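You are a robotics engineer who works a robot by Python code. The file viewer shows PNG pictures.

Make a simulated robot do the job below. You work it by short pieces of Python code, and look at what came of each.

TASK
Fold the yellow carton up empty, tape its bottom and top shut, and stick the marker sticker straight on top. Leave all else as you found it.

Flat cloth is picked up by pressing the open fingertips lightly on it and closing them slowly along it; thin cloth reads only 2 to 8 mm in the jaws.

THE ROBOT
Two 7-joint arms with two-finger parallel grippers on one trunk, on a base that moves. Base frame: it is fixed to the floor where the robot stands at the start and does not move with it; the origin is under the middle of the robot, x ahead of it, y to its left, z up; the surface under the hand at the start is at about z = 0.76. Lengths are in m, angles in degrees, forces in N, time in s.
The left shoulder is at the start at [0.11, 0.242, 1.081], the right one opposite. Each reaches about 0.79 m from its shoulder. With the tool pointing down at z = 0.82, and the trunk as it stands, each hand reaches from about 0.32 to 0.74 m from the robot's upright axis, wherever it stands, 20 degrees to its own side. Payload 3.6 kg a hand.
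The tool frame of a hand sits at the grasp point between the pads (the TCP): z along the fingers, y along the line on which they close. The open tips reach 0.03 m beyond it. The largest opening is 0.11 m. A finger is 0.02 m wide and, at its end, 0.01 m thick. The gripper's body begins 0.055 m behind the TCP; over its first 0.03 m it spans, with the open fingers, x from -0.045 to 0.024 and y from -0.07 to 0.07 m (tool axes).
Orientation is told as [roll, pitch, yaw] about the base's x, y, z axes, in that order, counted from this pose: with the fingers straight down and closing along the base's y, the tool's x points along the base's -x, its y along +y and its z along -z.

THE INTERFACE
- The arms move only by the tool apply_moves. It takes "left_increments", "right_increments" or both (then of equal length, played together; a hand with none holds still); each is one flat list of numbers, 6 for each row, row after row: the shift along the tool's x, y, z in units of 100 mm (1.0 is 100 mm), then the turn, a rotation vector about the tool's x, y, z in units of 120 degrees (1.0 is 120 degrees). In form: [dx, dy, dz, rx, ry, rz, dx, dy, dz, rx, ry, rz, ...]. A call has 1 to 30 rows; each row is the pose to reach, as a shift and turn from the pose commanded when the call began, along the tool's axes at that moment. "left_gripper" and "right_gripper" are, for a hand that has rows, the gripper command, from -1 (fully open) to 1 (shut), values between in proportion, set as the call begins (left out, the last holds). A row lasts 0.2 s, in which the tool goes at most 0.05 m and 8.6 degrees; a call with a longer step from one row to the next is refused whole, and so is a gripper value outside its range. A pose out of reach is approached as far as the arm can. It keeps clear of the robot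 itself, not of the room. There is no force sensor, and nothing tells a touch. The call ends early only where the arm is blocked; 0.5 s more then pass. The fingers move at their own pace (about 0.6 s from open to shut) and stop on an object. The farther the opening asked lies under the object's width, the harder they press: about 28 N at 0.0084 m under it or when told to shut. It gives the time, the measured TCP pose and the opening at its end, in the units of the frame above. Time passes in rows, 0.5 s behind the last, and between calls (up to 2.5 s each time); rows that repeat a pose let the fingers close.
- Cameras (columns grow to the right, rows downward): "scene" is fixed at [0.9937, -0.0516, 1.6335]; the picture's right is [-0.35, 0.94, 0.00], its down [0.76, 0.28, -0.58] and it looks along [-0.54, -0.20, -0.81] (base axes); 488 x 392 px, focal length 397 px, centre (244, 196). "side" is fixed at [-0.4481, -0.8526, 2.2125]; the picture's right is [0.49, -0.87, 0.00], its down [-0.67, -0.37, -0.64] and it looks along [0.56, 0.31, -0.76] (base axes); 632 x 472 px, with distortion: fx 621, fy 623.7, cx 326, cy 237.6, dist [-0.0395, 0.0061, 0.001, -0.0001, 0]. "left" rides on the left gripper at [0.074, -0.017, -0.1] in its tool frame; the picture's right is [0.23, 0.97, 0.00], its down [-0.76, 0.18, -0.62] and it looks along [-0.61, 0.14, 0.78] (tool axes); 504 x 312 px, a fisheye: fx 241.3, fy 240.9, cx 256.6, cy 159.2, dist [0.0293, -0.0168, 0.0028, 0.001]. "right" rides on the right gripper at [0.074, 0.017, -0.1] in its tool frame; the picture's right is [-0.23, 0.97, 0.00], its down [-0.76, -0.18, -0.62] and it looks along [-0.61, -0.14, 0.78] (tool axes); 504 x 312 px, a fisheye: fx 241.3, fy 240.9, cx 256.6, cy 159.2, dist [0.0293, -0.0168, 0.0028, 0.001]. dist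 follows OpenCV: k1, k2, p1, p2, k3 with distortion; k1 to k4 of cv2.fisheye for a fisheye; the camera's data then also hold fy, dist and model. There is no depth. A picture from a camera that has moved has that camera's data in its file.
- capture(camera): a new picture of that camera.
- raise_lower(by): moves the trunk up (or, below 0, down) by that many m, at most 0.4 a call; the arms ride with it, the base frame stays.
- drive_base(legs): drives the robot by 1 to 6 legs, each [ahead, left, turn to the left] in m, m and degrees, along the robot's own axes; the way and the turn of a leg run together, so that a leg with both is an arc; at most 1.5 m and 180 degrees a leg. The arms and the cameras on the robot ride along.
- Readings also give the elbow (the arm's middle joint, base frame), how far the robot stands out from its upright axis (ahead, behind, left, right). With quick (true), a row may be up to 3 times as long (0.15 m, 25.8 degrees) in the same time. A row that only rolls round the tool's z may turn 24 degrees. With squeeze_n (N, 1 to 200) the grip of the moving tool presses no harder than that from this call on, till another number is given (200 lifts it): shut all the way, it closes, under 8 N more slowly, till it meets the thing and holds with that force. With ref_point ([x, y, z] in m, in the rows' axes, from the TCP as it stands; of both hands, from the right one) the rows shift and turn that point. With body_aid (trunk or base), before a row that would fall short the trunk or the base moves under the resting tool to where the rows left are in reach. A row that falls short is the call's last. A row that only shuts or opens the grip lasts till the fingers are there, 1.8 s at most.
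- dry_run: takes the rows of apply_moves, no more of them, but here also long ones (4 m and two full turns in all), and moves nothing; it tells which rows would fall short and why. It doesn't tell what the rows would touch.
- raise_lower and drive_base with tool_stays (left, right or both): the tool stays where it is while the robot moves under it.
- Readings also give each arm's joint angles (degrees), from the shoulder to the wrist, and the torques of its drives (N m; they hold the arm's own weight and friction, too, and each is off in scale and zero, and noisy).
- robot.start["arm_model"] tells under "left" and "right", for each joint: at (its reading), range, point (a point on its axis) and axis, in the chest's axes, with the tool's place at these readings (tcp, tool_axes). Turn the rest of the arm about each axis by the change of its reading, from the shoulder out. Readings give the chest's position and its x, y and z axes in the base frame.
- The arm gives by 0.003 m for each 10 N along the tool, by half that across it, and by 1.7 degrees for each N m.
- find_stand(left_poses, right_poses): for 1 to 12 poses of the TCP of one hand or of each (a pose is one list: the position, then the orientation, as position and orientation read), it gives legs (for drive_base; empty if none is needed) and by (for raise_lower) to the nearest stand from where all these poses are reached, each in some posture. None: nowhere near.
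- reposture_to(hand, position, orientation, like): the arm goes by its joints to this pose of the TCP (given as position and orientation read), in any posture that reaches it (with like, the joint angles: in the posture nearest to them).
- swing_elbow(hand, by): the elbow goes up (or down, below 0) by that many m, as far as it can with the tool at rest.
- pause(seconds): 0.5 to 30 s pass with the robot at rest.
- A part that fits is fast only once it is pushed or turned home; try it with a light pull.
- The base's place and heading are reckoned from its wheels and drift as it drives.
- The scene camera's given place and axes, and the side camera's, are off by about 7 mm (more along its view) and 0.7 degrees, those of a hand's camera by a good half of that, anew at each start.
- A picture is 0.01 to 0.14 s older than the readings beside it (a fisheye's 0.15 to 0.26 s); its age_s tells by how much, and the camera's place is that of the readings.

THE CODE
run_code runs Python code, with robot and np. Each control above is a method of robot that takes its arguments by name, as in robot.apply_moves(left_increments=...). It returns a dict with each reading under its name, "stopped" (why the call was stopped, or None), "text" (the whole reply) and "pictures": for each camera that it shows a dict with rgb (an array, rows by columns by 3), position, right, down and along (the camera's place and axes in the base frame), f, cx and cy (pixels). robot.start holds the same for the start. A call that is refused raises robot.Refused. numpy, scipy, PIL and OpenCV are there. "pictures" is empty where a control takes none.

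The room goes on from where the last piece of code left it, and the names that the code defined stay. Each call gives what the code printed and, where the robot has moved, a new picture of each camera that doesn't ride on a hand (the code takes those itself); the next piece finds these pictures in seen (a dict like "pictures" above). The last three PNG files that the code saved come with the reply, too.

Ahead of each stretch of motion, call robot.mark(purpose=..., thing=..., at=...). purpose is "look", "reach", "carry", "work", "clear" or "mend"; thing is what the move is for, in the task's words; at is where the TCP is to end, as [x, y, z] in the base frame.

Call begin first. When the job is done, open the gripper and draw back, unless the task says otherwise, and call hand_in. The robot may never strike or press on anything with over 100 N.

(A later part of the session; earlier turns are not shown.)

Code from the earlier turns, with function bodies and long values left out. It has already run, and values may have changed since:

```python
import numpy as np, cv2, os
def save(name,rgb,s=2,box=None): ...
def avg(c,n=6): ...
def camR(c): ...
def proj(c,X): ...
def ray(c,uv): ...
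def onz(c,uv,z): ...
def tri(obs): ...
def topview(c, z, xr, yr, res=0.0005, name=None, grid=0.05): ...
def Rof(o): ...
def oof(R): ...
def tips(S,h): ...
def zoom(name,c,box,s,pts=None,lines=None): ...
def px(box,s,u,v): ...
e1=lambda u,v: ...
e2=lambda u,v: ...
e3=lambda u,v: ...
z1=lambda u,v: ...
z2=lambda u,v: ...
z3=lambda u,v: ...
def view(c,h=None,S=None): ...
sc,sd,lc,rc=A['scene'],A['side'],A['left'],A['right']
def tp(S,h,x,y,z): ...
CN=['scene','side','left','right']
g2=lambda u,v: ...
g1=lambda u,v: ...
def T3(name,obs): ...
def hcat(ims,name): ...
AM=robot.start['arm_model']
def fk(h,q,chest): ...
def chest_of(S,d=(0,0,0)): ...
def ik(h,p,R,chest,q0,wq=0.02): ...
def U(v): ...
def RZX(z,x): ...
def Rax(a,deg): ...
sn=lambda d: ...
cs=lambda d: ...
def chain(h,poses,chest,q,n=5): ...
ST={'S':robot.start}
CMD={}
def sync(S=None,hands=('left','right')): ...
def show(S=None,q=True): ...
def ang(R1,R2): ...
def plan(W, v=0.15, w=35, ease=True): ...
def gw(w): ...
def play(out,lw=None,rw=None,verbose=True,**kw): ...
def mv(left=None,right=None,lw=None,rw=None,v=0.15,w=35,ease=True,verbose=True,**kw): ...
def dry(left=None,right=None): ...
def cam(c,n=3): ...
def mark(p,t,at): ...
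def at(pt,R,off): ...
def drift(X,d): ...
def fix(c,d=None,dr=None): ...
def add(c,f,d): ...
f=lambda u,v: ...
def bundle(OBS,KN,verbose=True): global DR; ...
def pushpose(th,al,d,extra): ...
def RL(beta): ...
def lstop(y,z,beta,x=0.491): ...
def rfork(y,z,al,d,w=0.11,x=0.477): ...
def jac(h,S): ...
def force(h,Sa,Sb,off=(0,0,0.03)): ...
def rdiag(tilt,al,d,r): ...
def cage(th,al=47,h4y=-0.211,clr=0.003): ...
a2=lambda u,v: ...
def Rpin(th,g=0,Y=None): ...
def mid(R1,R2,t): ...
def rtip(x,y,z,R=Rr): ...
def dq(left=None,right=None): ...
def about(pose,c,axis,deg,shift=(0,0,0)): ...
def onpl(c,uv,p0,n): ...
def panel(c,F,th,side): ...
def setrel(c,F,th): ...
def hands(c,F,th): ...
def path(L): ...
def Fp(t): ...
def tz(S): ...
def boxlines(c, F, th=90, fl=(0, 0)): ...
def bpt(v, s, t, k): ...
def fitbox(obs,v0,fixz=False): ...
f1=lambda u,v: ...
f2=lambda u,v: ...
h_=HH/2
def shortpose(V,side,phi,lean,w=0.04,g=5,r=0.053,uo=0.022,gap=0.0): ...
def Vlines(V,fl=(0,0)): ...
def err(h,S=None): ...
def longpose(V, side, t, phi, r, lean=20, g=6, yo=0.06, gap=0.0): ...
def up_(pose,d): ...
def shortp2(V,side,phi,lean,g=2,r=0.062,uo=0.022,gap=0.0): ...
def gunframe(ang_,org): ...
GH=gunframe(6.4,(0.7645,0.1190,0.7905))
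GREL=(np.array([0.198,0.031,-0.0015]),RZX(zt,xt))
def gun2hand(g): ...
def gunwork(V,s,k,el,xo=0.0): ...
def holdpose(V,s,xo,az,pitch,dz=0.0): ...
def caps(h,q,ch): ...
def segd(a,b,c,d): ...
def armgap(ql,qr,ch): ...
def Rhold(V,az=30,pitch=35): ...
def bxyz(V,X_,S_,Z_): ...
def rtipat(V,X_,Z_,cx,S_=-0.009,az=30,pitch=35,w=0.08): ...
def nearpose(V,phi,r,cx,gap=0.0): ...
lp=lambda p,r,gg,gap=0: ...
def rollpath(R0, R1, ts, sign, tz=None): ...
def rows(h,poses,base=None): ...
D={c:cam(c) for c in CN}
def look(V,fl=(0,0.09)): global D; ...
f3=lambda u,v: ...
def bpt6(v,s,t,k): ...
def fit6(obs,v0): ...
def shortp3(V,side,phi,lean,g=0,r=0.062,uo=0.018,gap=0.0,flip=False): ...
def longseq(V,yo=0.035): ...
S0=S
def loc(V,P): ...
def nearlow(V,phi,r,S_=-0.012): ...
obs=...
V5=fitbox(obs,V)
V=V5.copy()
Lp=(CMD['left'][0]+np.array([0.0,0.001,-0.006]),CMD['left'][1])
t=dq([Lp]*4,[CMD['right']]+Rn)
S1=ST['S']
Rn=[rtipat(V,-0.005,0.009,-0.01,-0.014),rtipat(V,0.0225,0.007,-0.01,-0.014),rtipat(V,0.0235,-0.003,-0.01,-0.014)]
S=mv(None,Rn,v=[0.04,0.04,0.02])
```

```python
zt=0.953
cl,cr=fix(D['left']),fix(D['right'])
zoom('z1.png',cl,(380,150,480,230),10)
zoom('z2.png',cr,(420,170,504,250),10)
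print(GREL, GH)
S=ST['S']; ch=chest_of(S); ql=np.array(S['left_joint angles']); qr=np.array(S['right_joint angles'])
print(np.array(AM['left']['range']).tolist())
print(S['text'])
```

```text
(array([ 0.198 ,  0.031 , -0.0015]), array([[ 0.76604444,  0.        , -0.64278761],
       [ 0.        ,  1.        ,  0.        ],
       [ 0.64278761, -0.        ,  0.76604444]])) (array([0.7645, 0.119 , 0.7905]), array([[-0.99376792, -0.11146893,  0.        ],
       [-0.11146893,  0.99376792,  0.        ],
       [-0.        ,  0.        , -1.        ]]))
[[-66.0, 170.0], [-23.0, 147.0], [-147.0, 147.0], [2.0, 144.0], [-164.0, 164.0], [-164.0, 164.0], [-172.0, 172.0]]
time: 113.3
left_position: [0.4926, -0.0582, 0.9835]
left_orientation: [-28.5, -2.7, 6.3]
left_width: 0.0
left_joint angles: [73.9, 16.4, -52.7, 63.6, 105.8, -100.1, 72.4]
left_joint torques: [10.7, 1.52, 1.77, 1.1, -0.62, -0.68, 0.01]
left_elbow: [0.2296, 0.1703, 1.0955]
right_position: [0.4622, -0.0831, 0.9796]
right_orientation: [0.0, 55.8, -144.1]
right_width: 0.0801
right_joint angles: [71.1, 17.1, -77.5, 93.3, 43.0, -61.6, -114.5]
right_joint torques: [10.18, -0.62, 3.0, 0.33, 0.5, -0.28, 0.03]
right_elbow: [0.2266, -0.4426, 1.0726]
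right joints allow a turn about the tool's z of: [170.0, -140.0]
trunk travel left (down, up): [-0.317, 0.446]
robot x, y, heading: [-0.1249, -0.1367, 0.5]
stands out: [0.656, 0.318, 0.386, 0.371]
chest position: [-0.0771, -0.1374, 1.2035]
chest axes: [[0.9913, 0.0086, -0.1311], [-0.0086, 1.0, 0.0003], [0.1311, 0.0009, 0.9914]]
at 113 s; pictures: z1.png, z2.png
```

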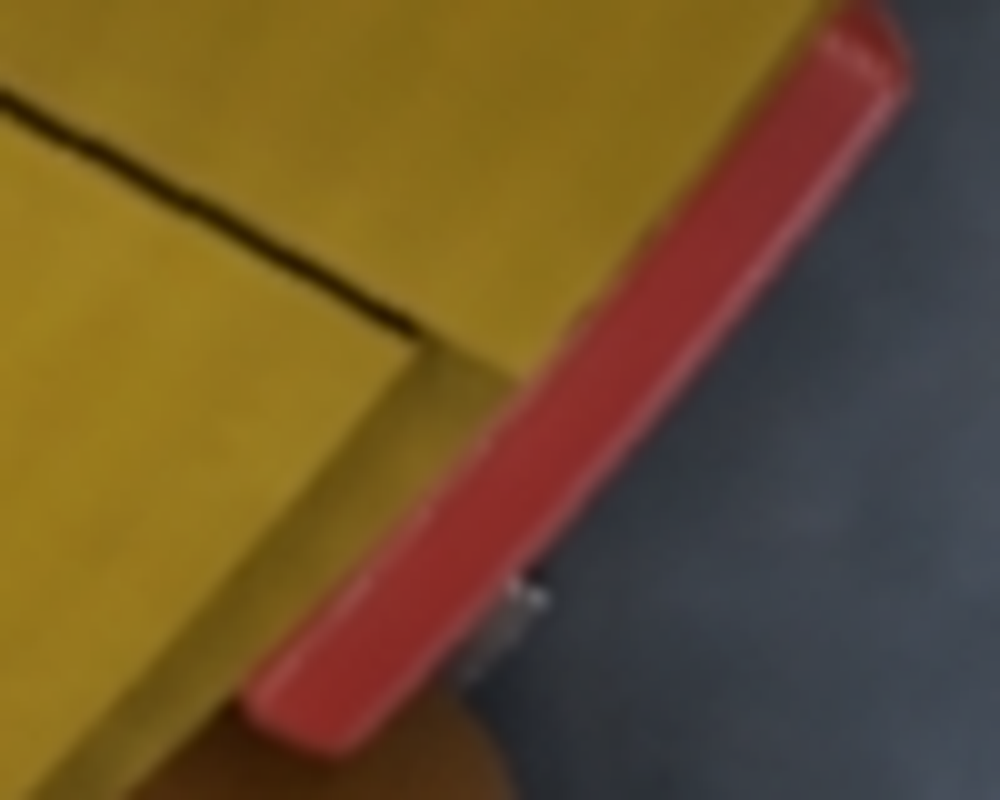

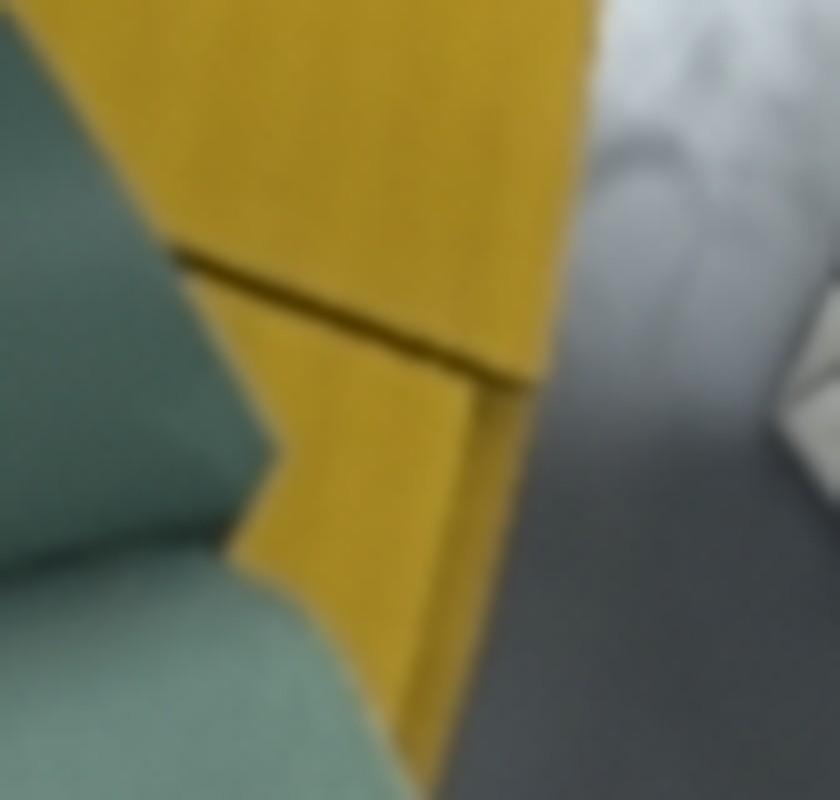

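```python
for nm,c,u in (('far flap L',cl,px((380,150),10,422,345)),('near flap L',cl,px((380,150),10,525,385)),('near flap R',cr,px((420,170),10,477,383)),('far flap R',cr,px((420,170),10,543,380))):
    print(nm,np.round(loc(V,onz(c,u,zt)),4))
def simtape(V,ch,q,qr,verbose=True):
    g0=gun2hand(GH)
    poses=[('pre',g0[0]+np.array([0,0,0.1]),g0[1]),('grasp',*g0),('lift',g0[0]+np.array([0,0.0,0.15]),g0[1])]
    q=chain('left',poses,ch,q)
    gw_=gun2hand(gunwork(V,0.05,0.20,70))
    Rs=rollpath(g0[1],gw_[1],np.linspace(0,1,7)[1:],1)
    p0=g0[0]+np.array([0,0,0.15])
    q=chain('left',[('roll',p0+(gw_[0]-p0)*t,R_) for t,R_ in zip(np.linspace(0,1,7)[1:],Rs)],ch,q,3)
    for s,k,el in ((-0.16,0.11,88),(-0.146,0.008,90),(-0.146,0.055,85),(-0.13,0.066,70),(-0.08,0.066,60),(0.0,0.066,50),(0.13,0.066,40),(0.146,0.008,38),(0.146,0.008,58)):
        p,R_=gun2hand(gunwork(V,s,k,el)); q=chain('left',[(str((s,k,el))+str(np.round(p,3)),p,R_)],ch,q); print('     ',armgap(q,qr,ch))
simtape(V,ch,ql,qr)
```

```text
far flap L [-0.0019  0.1207  0.0025]
near flap L [-0.0031  0.1273  0.0025]
near flap R [ 0.0003 -0.1245  0.0025]
far flap R [ 0.0022 -0.1305  0.0025]
left pre [ 64.  30. -61.  68.  51. -69.  64.] 0.0 0.0 elbow [0.18 0.24 1.06]
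left grasp [ 60.  23. -64.  50.  42. -50.  59.] 0.0 0.0 elbow [0.18 0.2  1.03]
left lift [ 68.  32. -59.  74.  57. -77.  66.] 0.0 0.0 elbow [0.19 0.25 1.08]
left roll [ 73.  35. -63.  84.  63. -83.  46.] 0.0 0.0 elbow [0.19 0.27 1.1 ]
left roll [ 80.  37. -65.  91.  69. -89.  25.] 0.0 0.0 elbow [0.19 0.27 1.13]
left roll [ 87.  38. -66.  96.  76. -94.   2.] 0.0 0.0 elbow [0.2  0.28 1.17]
left roll [ 95.  37. -67.  99.  82. -98. -21.] 0.0 0.0 elbow [0.21 0.27 1.2 ]
left roll [ 101.   34.  -66.   99.   88. -102.  -46.] 0.0 0.0 elbow [0.21 0.26 1.23]
left roll [ 108.   31.  -64.   97.   94. -106.  -71.] 0.0 0.0 elbow [0.21 0.24 1.26]
left (-0.16, 0.11, 88)[ 0.497 -0.28   1.21 ] [115. -23. -90.  41.  87. -94. -79.] 1.6 0.6 elbow [ 0.2  -0.04  1.28]
      [(np.float64(0.131), 'body', 'wrist'), (np.float64(0.133), 'body', 'fore'), (np.float64(0.143), 'wrist', 'fore')]
left (-0.146, 0.008, 90)[ 0.496 -0.273  1.107] [106. -21. -98.  50.  81. -91. -71.] 0.0 0.0 elbow [ 0.22 -0.03  1.24]
      [(np.float64(0.058), 'body', 'wrist'), (np.float64(0.06), 'body', 'fore'), (np.float64(0.062), 'wrist', 'fore')]
left (-0.146, 0.055, 85)[ 0.494 -0.255  1.156] [111. -14. -94.  58.  83. -93. -67.] 0.0 0.0 elbow [0.23 0.   1.27]
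      [(np.float64(0.078), 'body', 'wrist'), (np.float64(0.081), 'body', 'fore'), (np.float64(0.089), 'body', 'cam')]
left (-0.13, 0.066, 70)[ 0.487 -0.187  1.164] [110.   6. -92.  84.  77. -86. -55.] 0.0 0.0 elbow [0.25 0.11 1.27]
      [(np.float64(0.04), 'body', 'cam'), (np.float64(0.067), 'body', 'wrist'), (np.float64(0.07), 'body', 'fore')]
left (-0.08, 0.066, 60)[ 0.479 -0.104  1.154] [106.  25. -89. 102.  69. -78. -51.] 0.0 0.0 elbow [0.23 0.21 1.24]
      [(np.float64(0.03), 'fing', 'cam'), (np.float64(0.035), 'body', 'cam'), (np.float64(0.052), 'wrist', 'cam')]
left (0.0, 0.066, 50)[0.467 0.006 1.139] [ 99.  48. -86. 114.  62. -62. -57.] 0.0 0.0 elbow [0.17 0.32 1.21]
      [(np.float64(0.085), 'fing', 'cam'), (np.float64(0.092), 'body', 'cam'), (np.float64(0.114), 'wrist', 'cam')]
left (0.13, 0.066, 40)[0.451 0.164 1.118] [ 95.  74. -88. 113.  74. -31. -89.] 0.0 0.0 elbow [0.05 0.4  1.2 ]
      [(np.float64(0.216), 'fing', 'body'), (np.float64(0.226), 'fing', 'cam'), (np.float64(0.229), 'fing', 'fing')]
left (0.146, 0.008, 38)[0.449 0.185 1.055] [ 87.  75. -91. 109.  65. -18. -92.] 0.0 0.0 elbow [0.04 0.4  1.18]
      [(np.float64(0.222), 'fing', 'body'), (np.float64(0.222), 'fing', 'fing'), (np.float64(0.227), 'body', 'body')]
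left (0.146, 0.008, 58)[0.455 0.127 1.093] [ 96.  65. -89. 115.  64. -52. -79.] 0.0 0.0 elbow [0.09 0.38 1.2 ]
      [(np.float64(0.172), 'body', 'body'), (np.float64(0.173), 'body', 'cam'), (np.float64(0.179), 'fing', 'body')]
at 113 s; pictures: none, as the robot has not moved
```

```python
g0=gun2hand(GH); l0=CMD['left']
pre=(g0[0]-0.065*g0[1][:,2],g0[1])
WL=[(l0[0]+np.array([0.003,0.022,0.04]),l0[1]),(np.array([0.505,0.075,1.025]),mid(l0[1],g0[1],0.45)),(np.array([0.515,0.135,0.95]),mid(l0[1],g0[1],0.95)),pre]
gw_=gun2hand(gunwork(V,0.05,0.20,70))
Rs=rollpath(g0[1],gw_[1],np.linspace(0,1,5)[1:],1); p0=g0[0]+np.array([0,0.01,0.15])
test=WL+[g0,(p0,g0[1])]+[(p0+(gw_[0]-p0)*t,R_) for t,R_ in zip(np.linspace(0,1,5)[1:],Rs)]+[gun2hand(gunwork(V,*a)) for a in ((-0.08,0.14,85),(-0.155,0.10,86),(-0.155,0.008,87),(-0.146,0.008,87),(-0.146,0.055,87),(-0.13,0.066,87),(-0.075,0.066,87))]
print(dq(test))
mark('reach','tape gun',g0[0])
S=mv(WL,None,v=[0.10,0.18,0.18,0.14],w=35,lw=0.03)
print(force('right',S0,S))
look(V,(0.0,0.09))
```

```text
every row is in reach
t 116.5 stopped: None
  left [0.5222 0.1253 0.8392] [0.1, -39.8, 6.5] w 0.03 err mm [-0.6  2.2 -2.6] deg [0.1 0.2 0.2]
     q [53.5, 32.3, -57.4, 76.8, 42.7, -68.1, 69.1] tau [13.66, 3.25, 5.73, 4.16, -0.41, 0.12, 0.11] elbow [0.1508, 0.2515, 1.0197]
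  right [ 0.4627 -0.083   0.9783] [0.1, 55.8, -144.0] w 0.0801 err mm [ 0.2 -0.5  5.4] deg [ 0.4 -0.7  0. ]
     q [71.1, 17.1, -77.4, 93.4, 42.8, -61.6, -114.5] tau [9.7, -0.25, 2.61, 0.29, 0.66, -0.38, 0.02] elbow [0.2266, -0.4426, 1.0726]
[-1.   0.5 -8.1]
at 117 s; pictures: scene, side, z1.png, z2.png, z3.png
```

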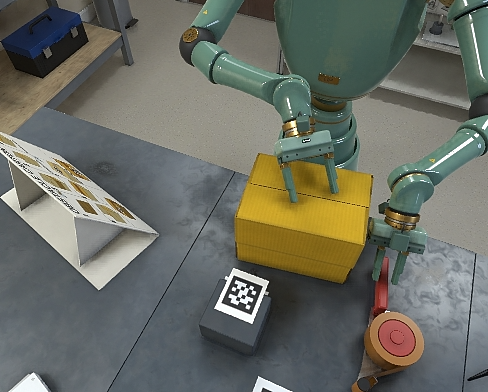

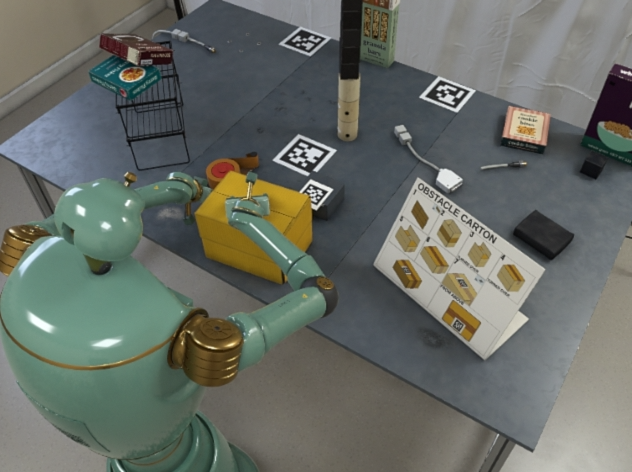

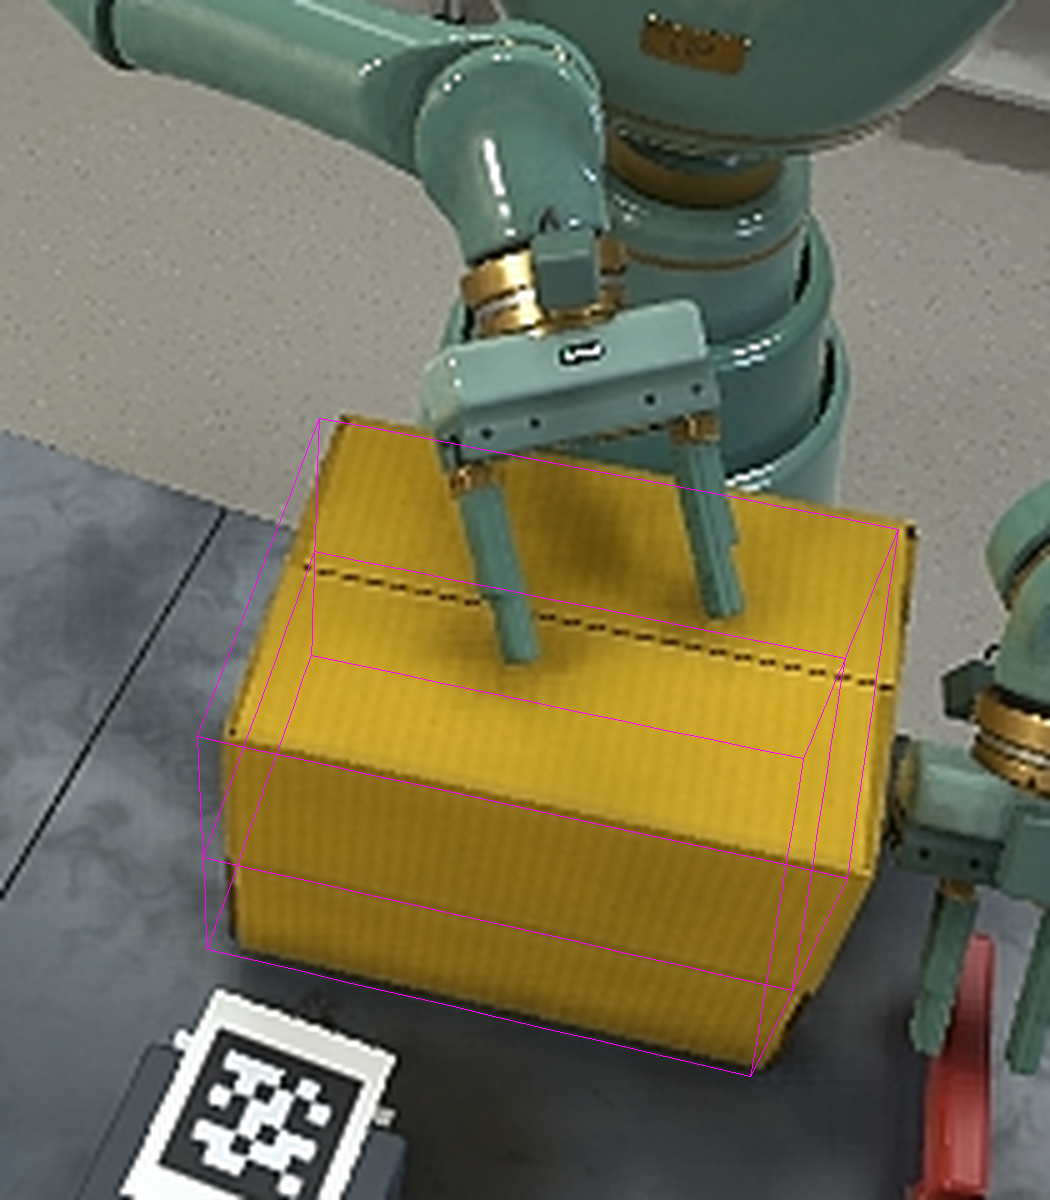

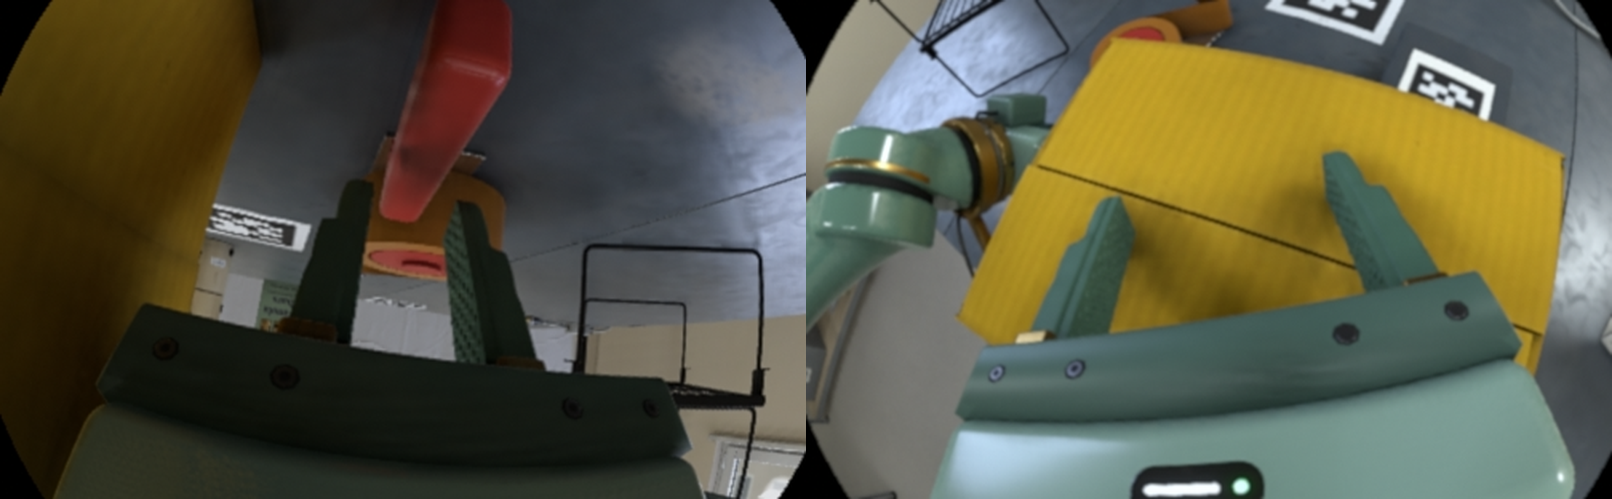

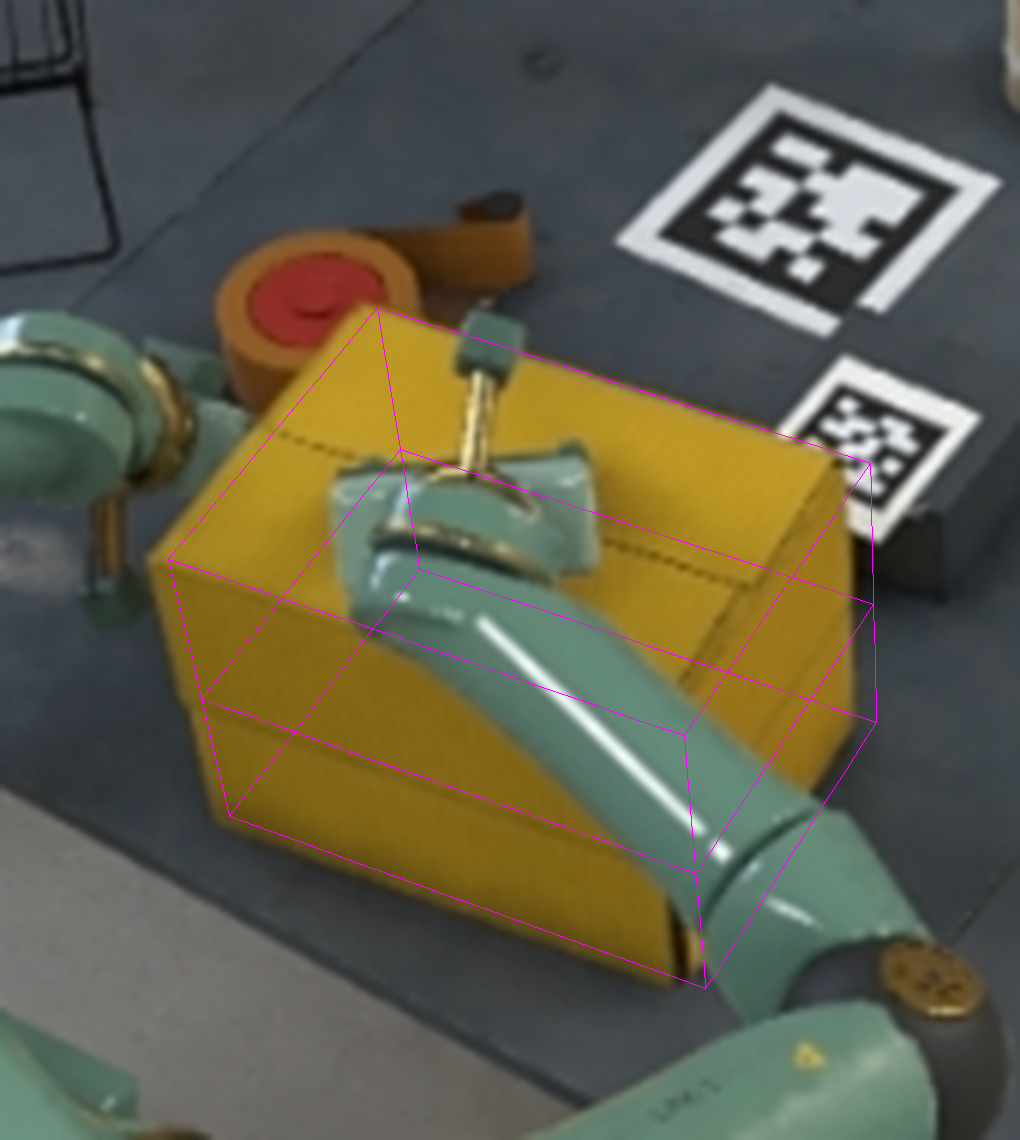

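```python
obs=[(sc,f3(222,738),(-1,1,h_)),(sc,f3(872,875),(1,1,h_)),(sc,f3(227,862),(-1,1,-h_)),(sc,f3(812,992),(1,1,-h_)),(sc,f3(343,415),(-1,-1,h_)),(sc,f3(917,525),(1,-1,h_)),
(sd,f2(362,303),(1,1,h_)),(sd,f2(146,562),(1,-1,h_)),(sd,f2(183,705),(1,-1,-h_))]
V6=fitbox(obs,V)
for s,t in ((1,1),(1,-1),(-1,-1),(-1,1)): print(s,t,np.round(bpt(V6,s,t,0),3))
cl,cr=fix(D['left']),fix(D['right'])
def gpt(g,hd,rs,a): return g[0]+g[1]@np.array([hd,rs,a])
def gunlines(g):
    Ls=[]
    for a in (-0.014,0.014):
        c=[gpt(g,hd,rs,a) for hd,rs in ((0.166,0.021),(0.292,0.021),(0.292,0.041),(0.166,0.041))]
        Ls+=[(c[i],c[(i+1)%4]) for i in range(4)]
    for (h0,r0,rr,aa) in ((0.103,0.059,0.054,(-0.027,0.025)),(0,0,0.012,(-0.026,0.026))):
        for a in aa:
            c=[gpt(g,h0+rr*cs(t),r0+rr*sn(t),a) for t in range(0,361,20)]
            Ls+=list(zip(c,c[1:]))
    return Ls
zoom('z1.png',cl,(130,0,400,220),4.5,None,gunlines(GH))
zoom('z2.png',fix(D['scene']),(330,200,460,392),6,[tp(ST['S'],'left',x,y,z) for x in (-0.045,0.024) for y in (-0.07,0.07) for z in (-0.055,)],gunlines(GH)+Vlines(V6,(0,0.09)))
zoom('z3.png',cr,(0,0,504,312),2.5,None,Vlines(V6,(0,0.09)))
for x in (-0.045,0.024): print(np.round(loc(V6,tp(ST['S'],'left',x,-0.07,-0.055)),4),np.round(loc(V6,g0[0]+g0[1]@np.array([x,-0.07,-0.055])),4))
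```

```text
[ 0.4752 -0.0877  0.9002  6.1445 87.5947] [-0.2 -0.1 -0.   0.3 -0.4 -0.9  0.6 -0.6 -0.7  0.7  0.3  0.6 -0.8  0.9
  0.4 -0.2 -0.1 -0.8 -0.1 -0. ]
1 1 [0.552 0.049 0.9  ]
1 -1 [0.37  0.037 0.9  ]
-1 -1 [ 0.398 -0.224  0.9  ]
-1 1 [ 0.581 -0.212  0.9  ]
[ 0.0694  0.1367 -0.0395] [ 0.1111  0.1347 -0.0866]
[ 0.0164  0.1363 -0.0837] [ 0.0582  0.1344 -0.131 ]
at 117 s; pictures: z1.png, z2.png, z3.png
```

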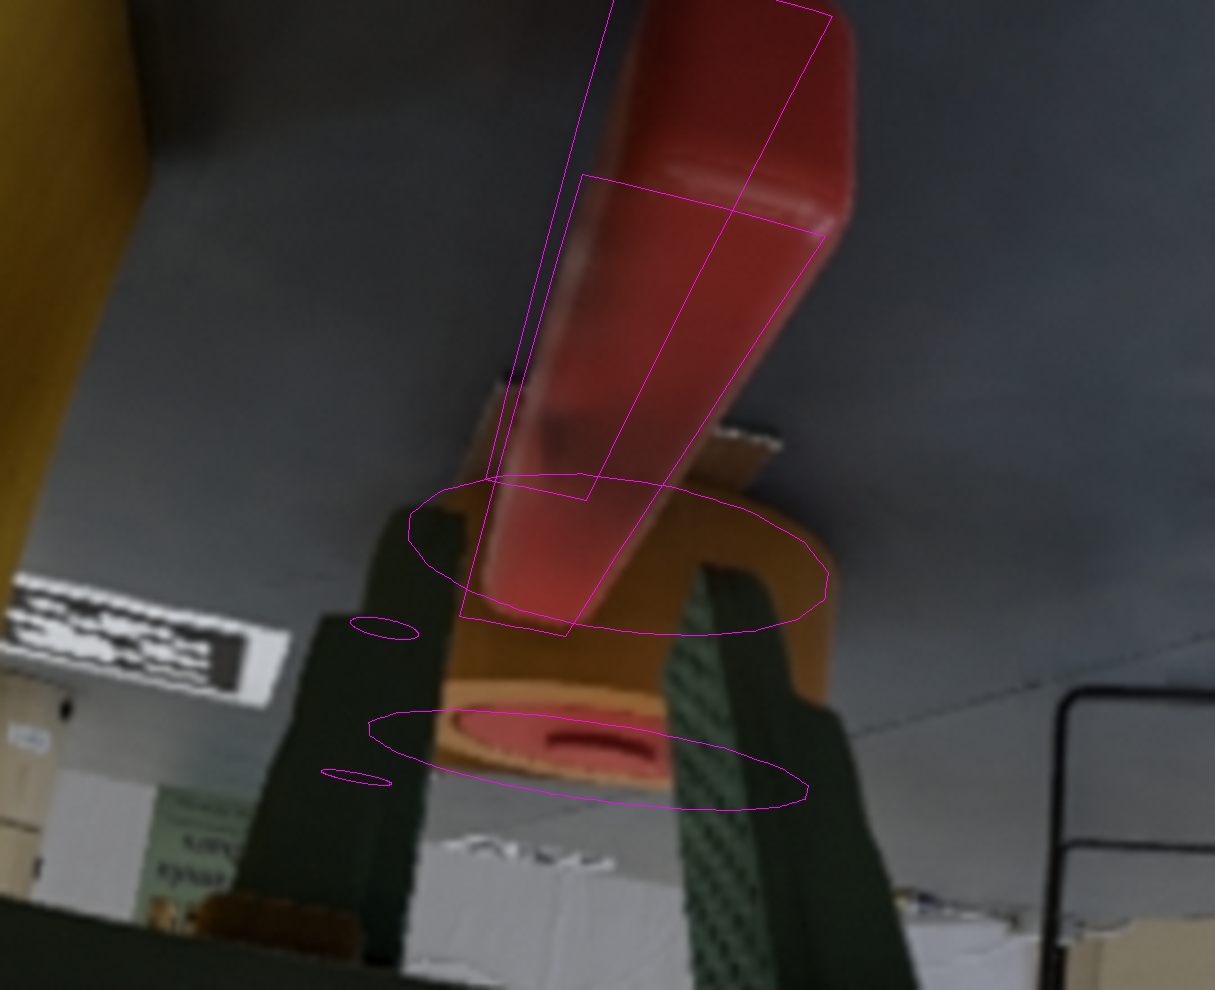

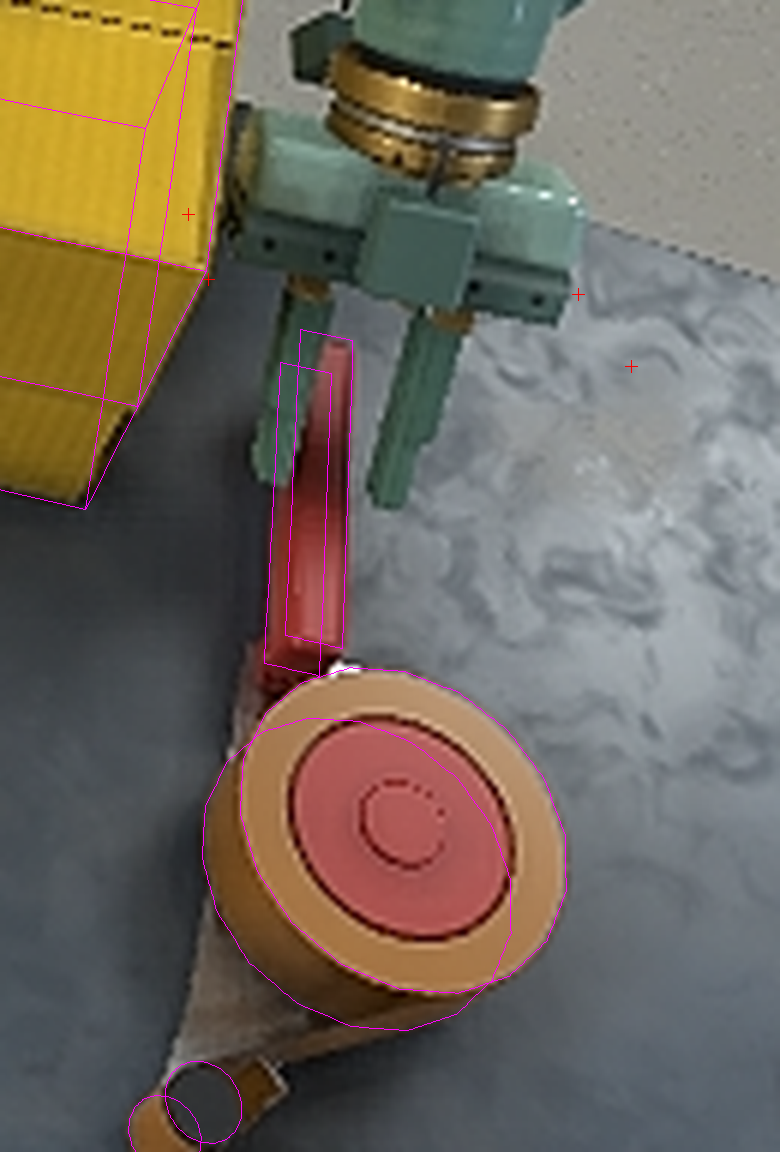

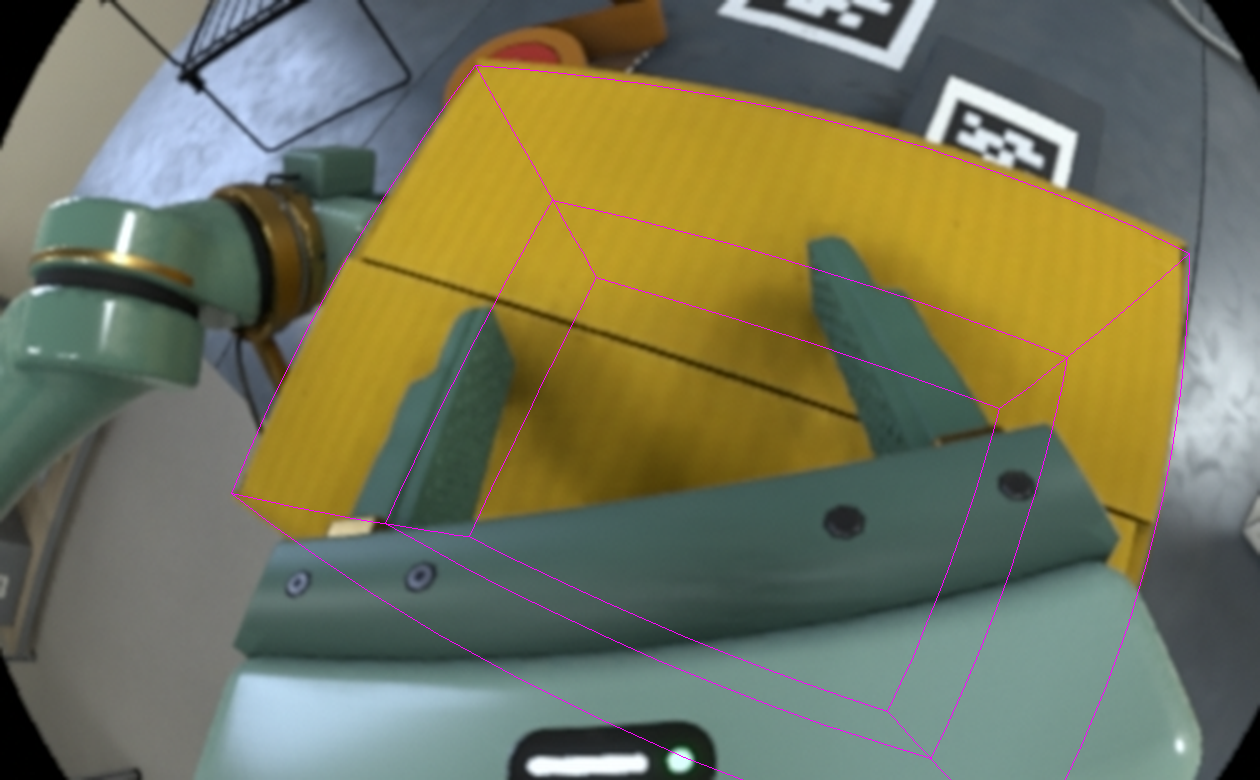

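```python
V=V6.copy(); V[2]=0.901
g0=gun2hand(GH); g0=(g0[0]+np.array([0,0,0.002]),g0[1])
r0=CMD['right']; cm=r0[0]+r0[1]@np.array([-0.01,0,0.03])
r1=about(r0,cm,[0,0,1],2.3,(0,0,-0.002))
mark('reach','tape gun',g0[0])
S=mv([g0],[r1],lw=0.04,rw=0.074,v=0.08)
Sg0=S
S=play({'left':[CMD['left']]},lw=0)
print(force('right',S0,S))
look(V,(0.0,0.09))
```

```text
t 118.6 stopped: None
  left [0.5643 0.1306 0.7925] [0.2, -39.9, 6.5] w 0.04 err mm [ 0.   2.9 -1.5] deg [0.1 0.1 0.2]
     q [57.5, 22.4, -59.4, 51.6, 40.1, -51.3, 57.1] tau [15.81, 1.89, 4.25, 3.74, -0.27, 0.23, 0.08] elbow [0.1789, 0.2022, 1.0223]
  right [ 0.4623 -0.0829  0.9773] [-0.1, 56.1, -142.0] w 0.0742 err mm [-0.7  0.2  6.4] deg [ 0.7 -0.8 -0.1]
     q [71.6, 18.0, -78.0, 93.2, 43.9, -58.5, -117.6] tau [8.07, 0.73, 0.89, 0.04, 1.09, -0.73, 0.14] elbow [0.2261, -0.447, 1.0729]
t 119.2 stopped: None
  left [0.5639 0.1307 0.7929] [0.2, -40.0, 6.6] w 0.022 err mm [-0.4  3.  -1.1] deg [0.2 0.  0.3]
     q [57.4, 22.5, -59.4, 51.9, 39.8, -51.5, 57.5] tau [14.97, 1.23, 4.3, 3.57, -0.32, 0.23, 0.04] elbow [0.1798, 0.2051, 1.021]
  right [ 0.4623 -0.0829  0.9773] [-0.1, 56.1, -142.0] w 0.0742 err mm [-0.7  0.2  6.4] deg [ 0.7 -0.8 -0.1]
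     q [71.6, 18.0, -78.0, 93.2, 43.9, -58.5, -117.6] tau [8.06, 0.51, 0.89, 0.03, 1.13, -0.62, 0.13] elbow [0.2261, -0.447, 1.0729]
[ -3.   -0.4 -10.9]
at 119 s; pictures: scene, side, z1.png, z2.png, z3.png
```

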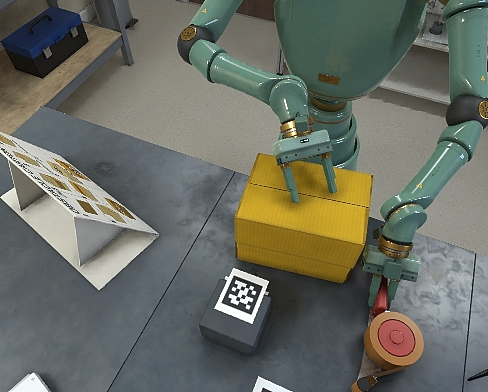

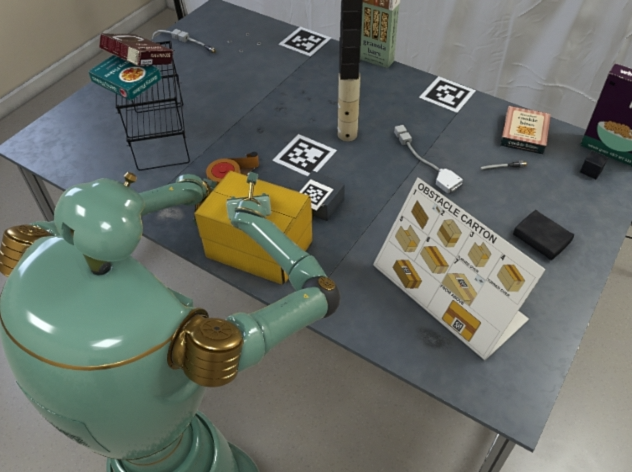

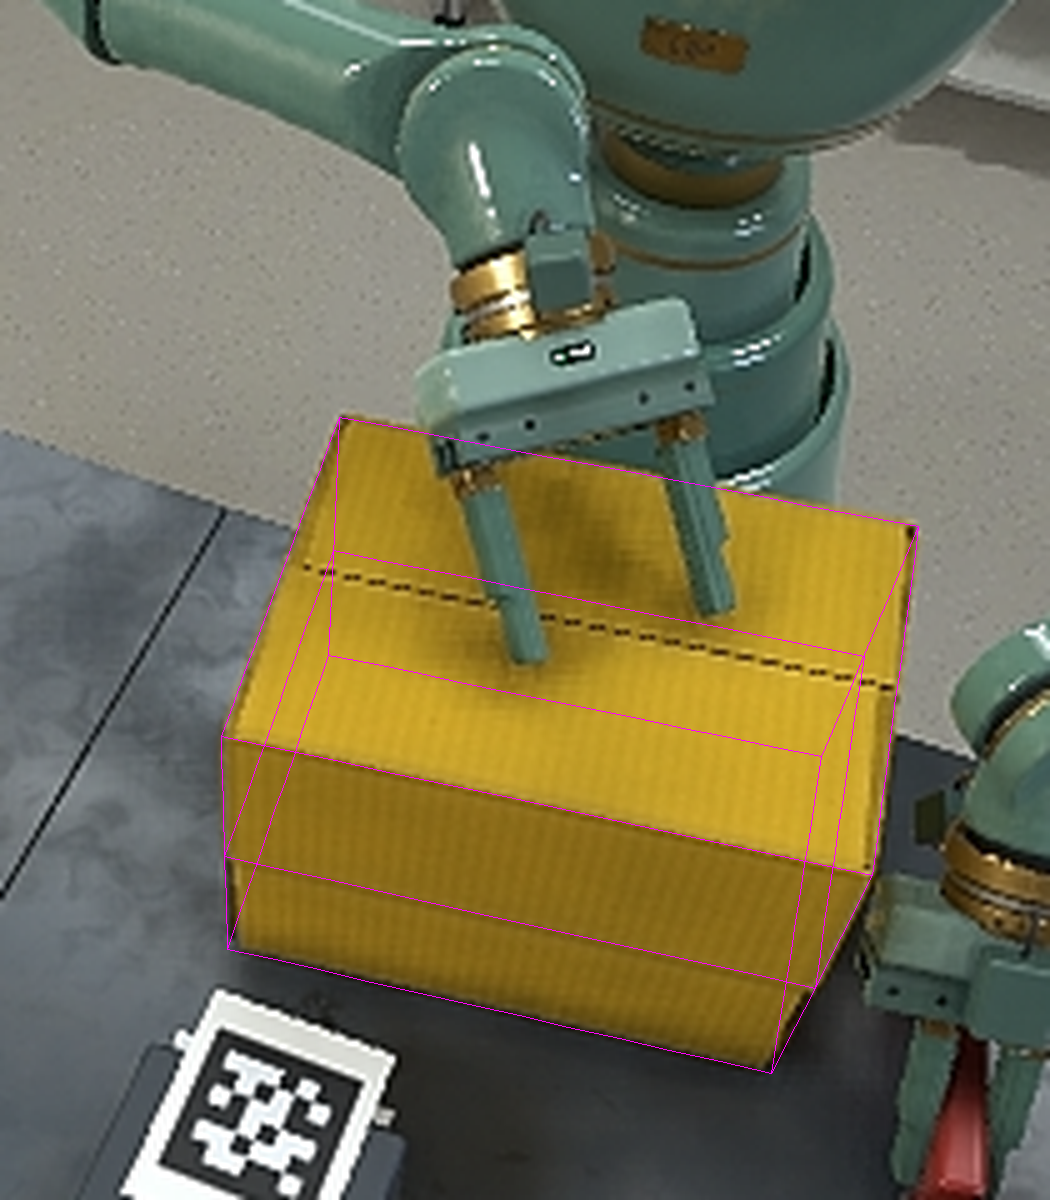

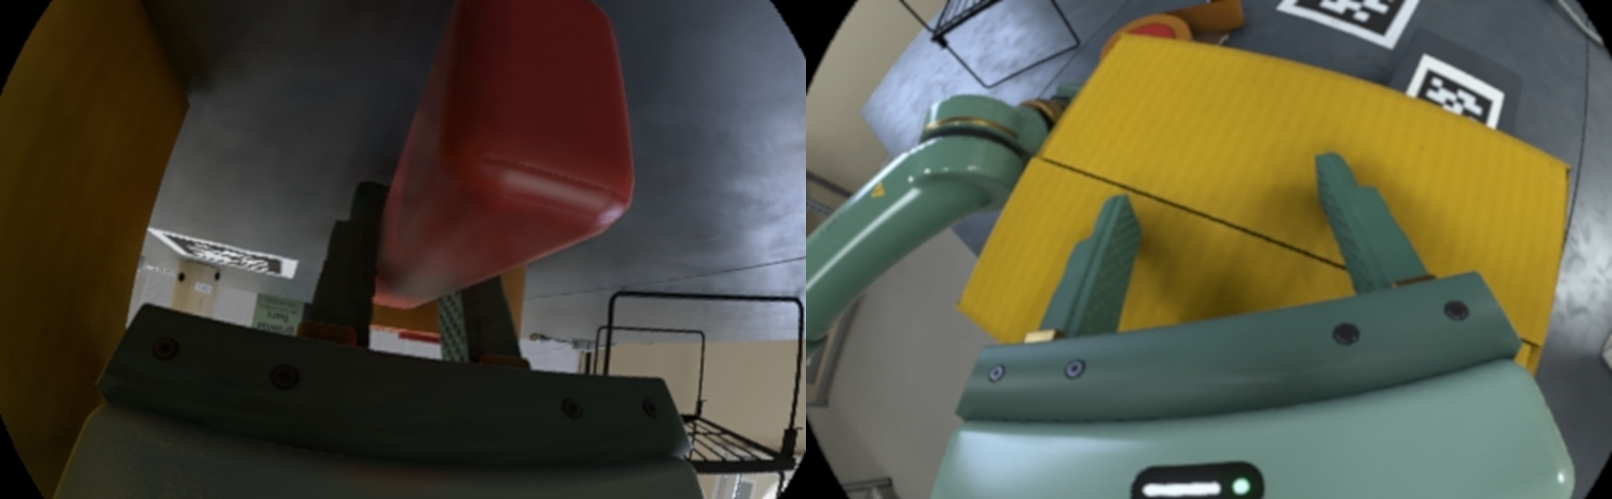

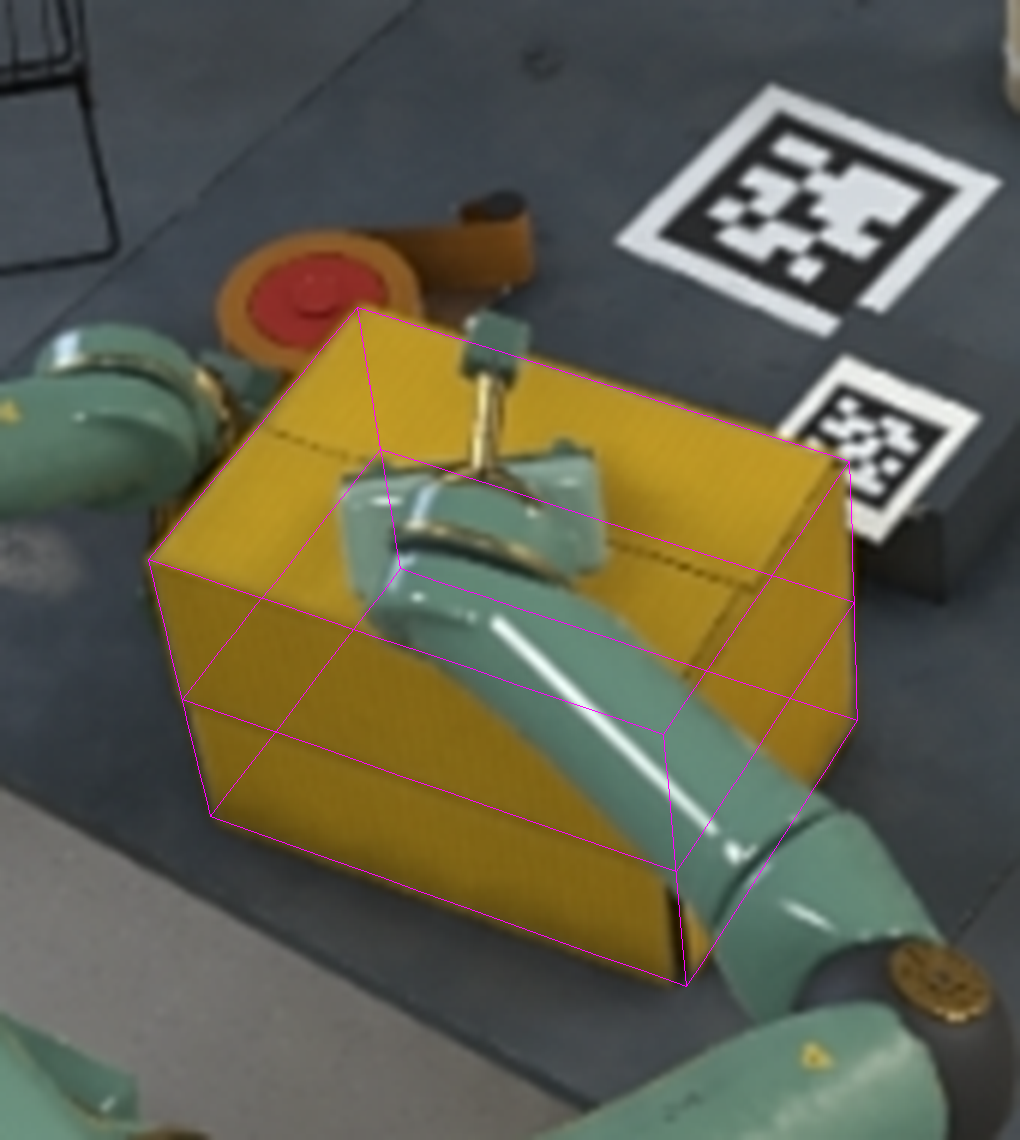

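```python
Dg=dict(D); Sg=ST['S']
cr=fix(D['right'])
zoom('z2.png',cr,(420,170,504,250),10)
l0=CMD['left']
WL=[(l0[0]+np.array([0,0.003,0.03]),l0[1]),(l0[0]+np.array([-0.01,0.025,0.13]),l0[1])]
mark('carry','tape gun',gun2hand(gunwork(V,-0.146,0.008,87))[0])
S=mv(WL,None,v=[0.07,0.12])
print(force('left',Sg,S,(0,0,0)))
D={c:cam(c) for c in CN}
def gun_now(S=None):
    S=S or ST['S']; R=Rof(S['left_orientation']); Rg=R@GREL[1].T; return np.array(S['left_position'])-Rg@GREL[0],Rg
hcat([zoom(None,fix(Dg['left']),(150,0,450,240),2.5),zoom(None,fix(D['left']),(150,0,450,240),2.5)],'z1.png')
zoom('z3.png',fix(D['scene']),(330,200,488,392),6,None,gunlines(gun_now()))
```

```text
t 121.2 stopped: None
  left [0.5531 0.1548 0.9214] [0.0, -39.3, 6.6] w 0.022 err mm [-1.2  2.1 -2.6] deg [-0.1  0.7  0.2]
     q [62.1, 34.6, -53.9, 75.6, 55.2, -75.3, 62.2] tau [17.72, 2.97, 7.52, 4.18, -1.0, 0.54, -0.03] elbow [0.1713, 0.2646, 1.0592]
  right [ 0.4626 -0.0827  0.9773] [-0.1, 56.1, -142.0] w 0.0742 err mm [-0.4  0.4  6.4] deg [ 0.7 -0.8 -0.1]
     q [71.6, 18.0, -77.9, 93.2, 43.9, -58.5, -117.6] tau [7.6, 0.81, 0.93, 0.01, 1.15, -0.7, 0.17] elbow [0.2261, -0.447, 1.0729]
[1.8 1.5 6.1]
at 121 s; pictures: scene, side, z2.png, z1.png, z3.png
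```

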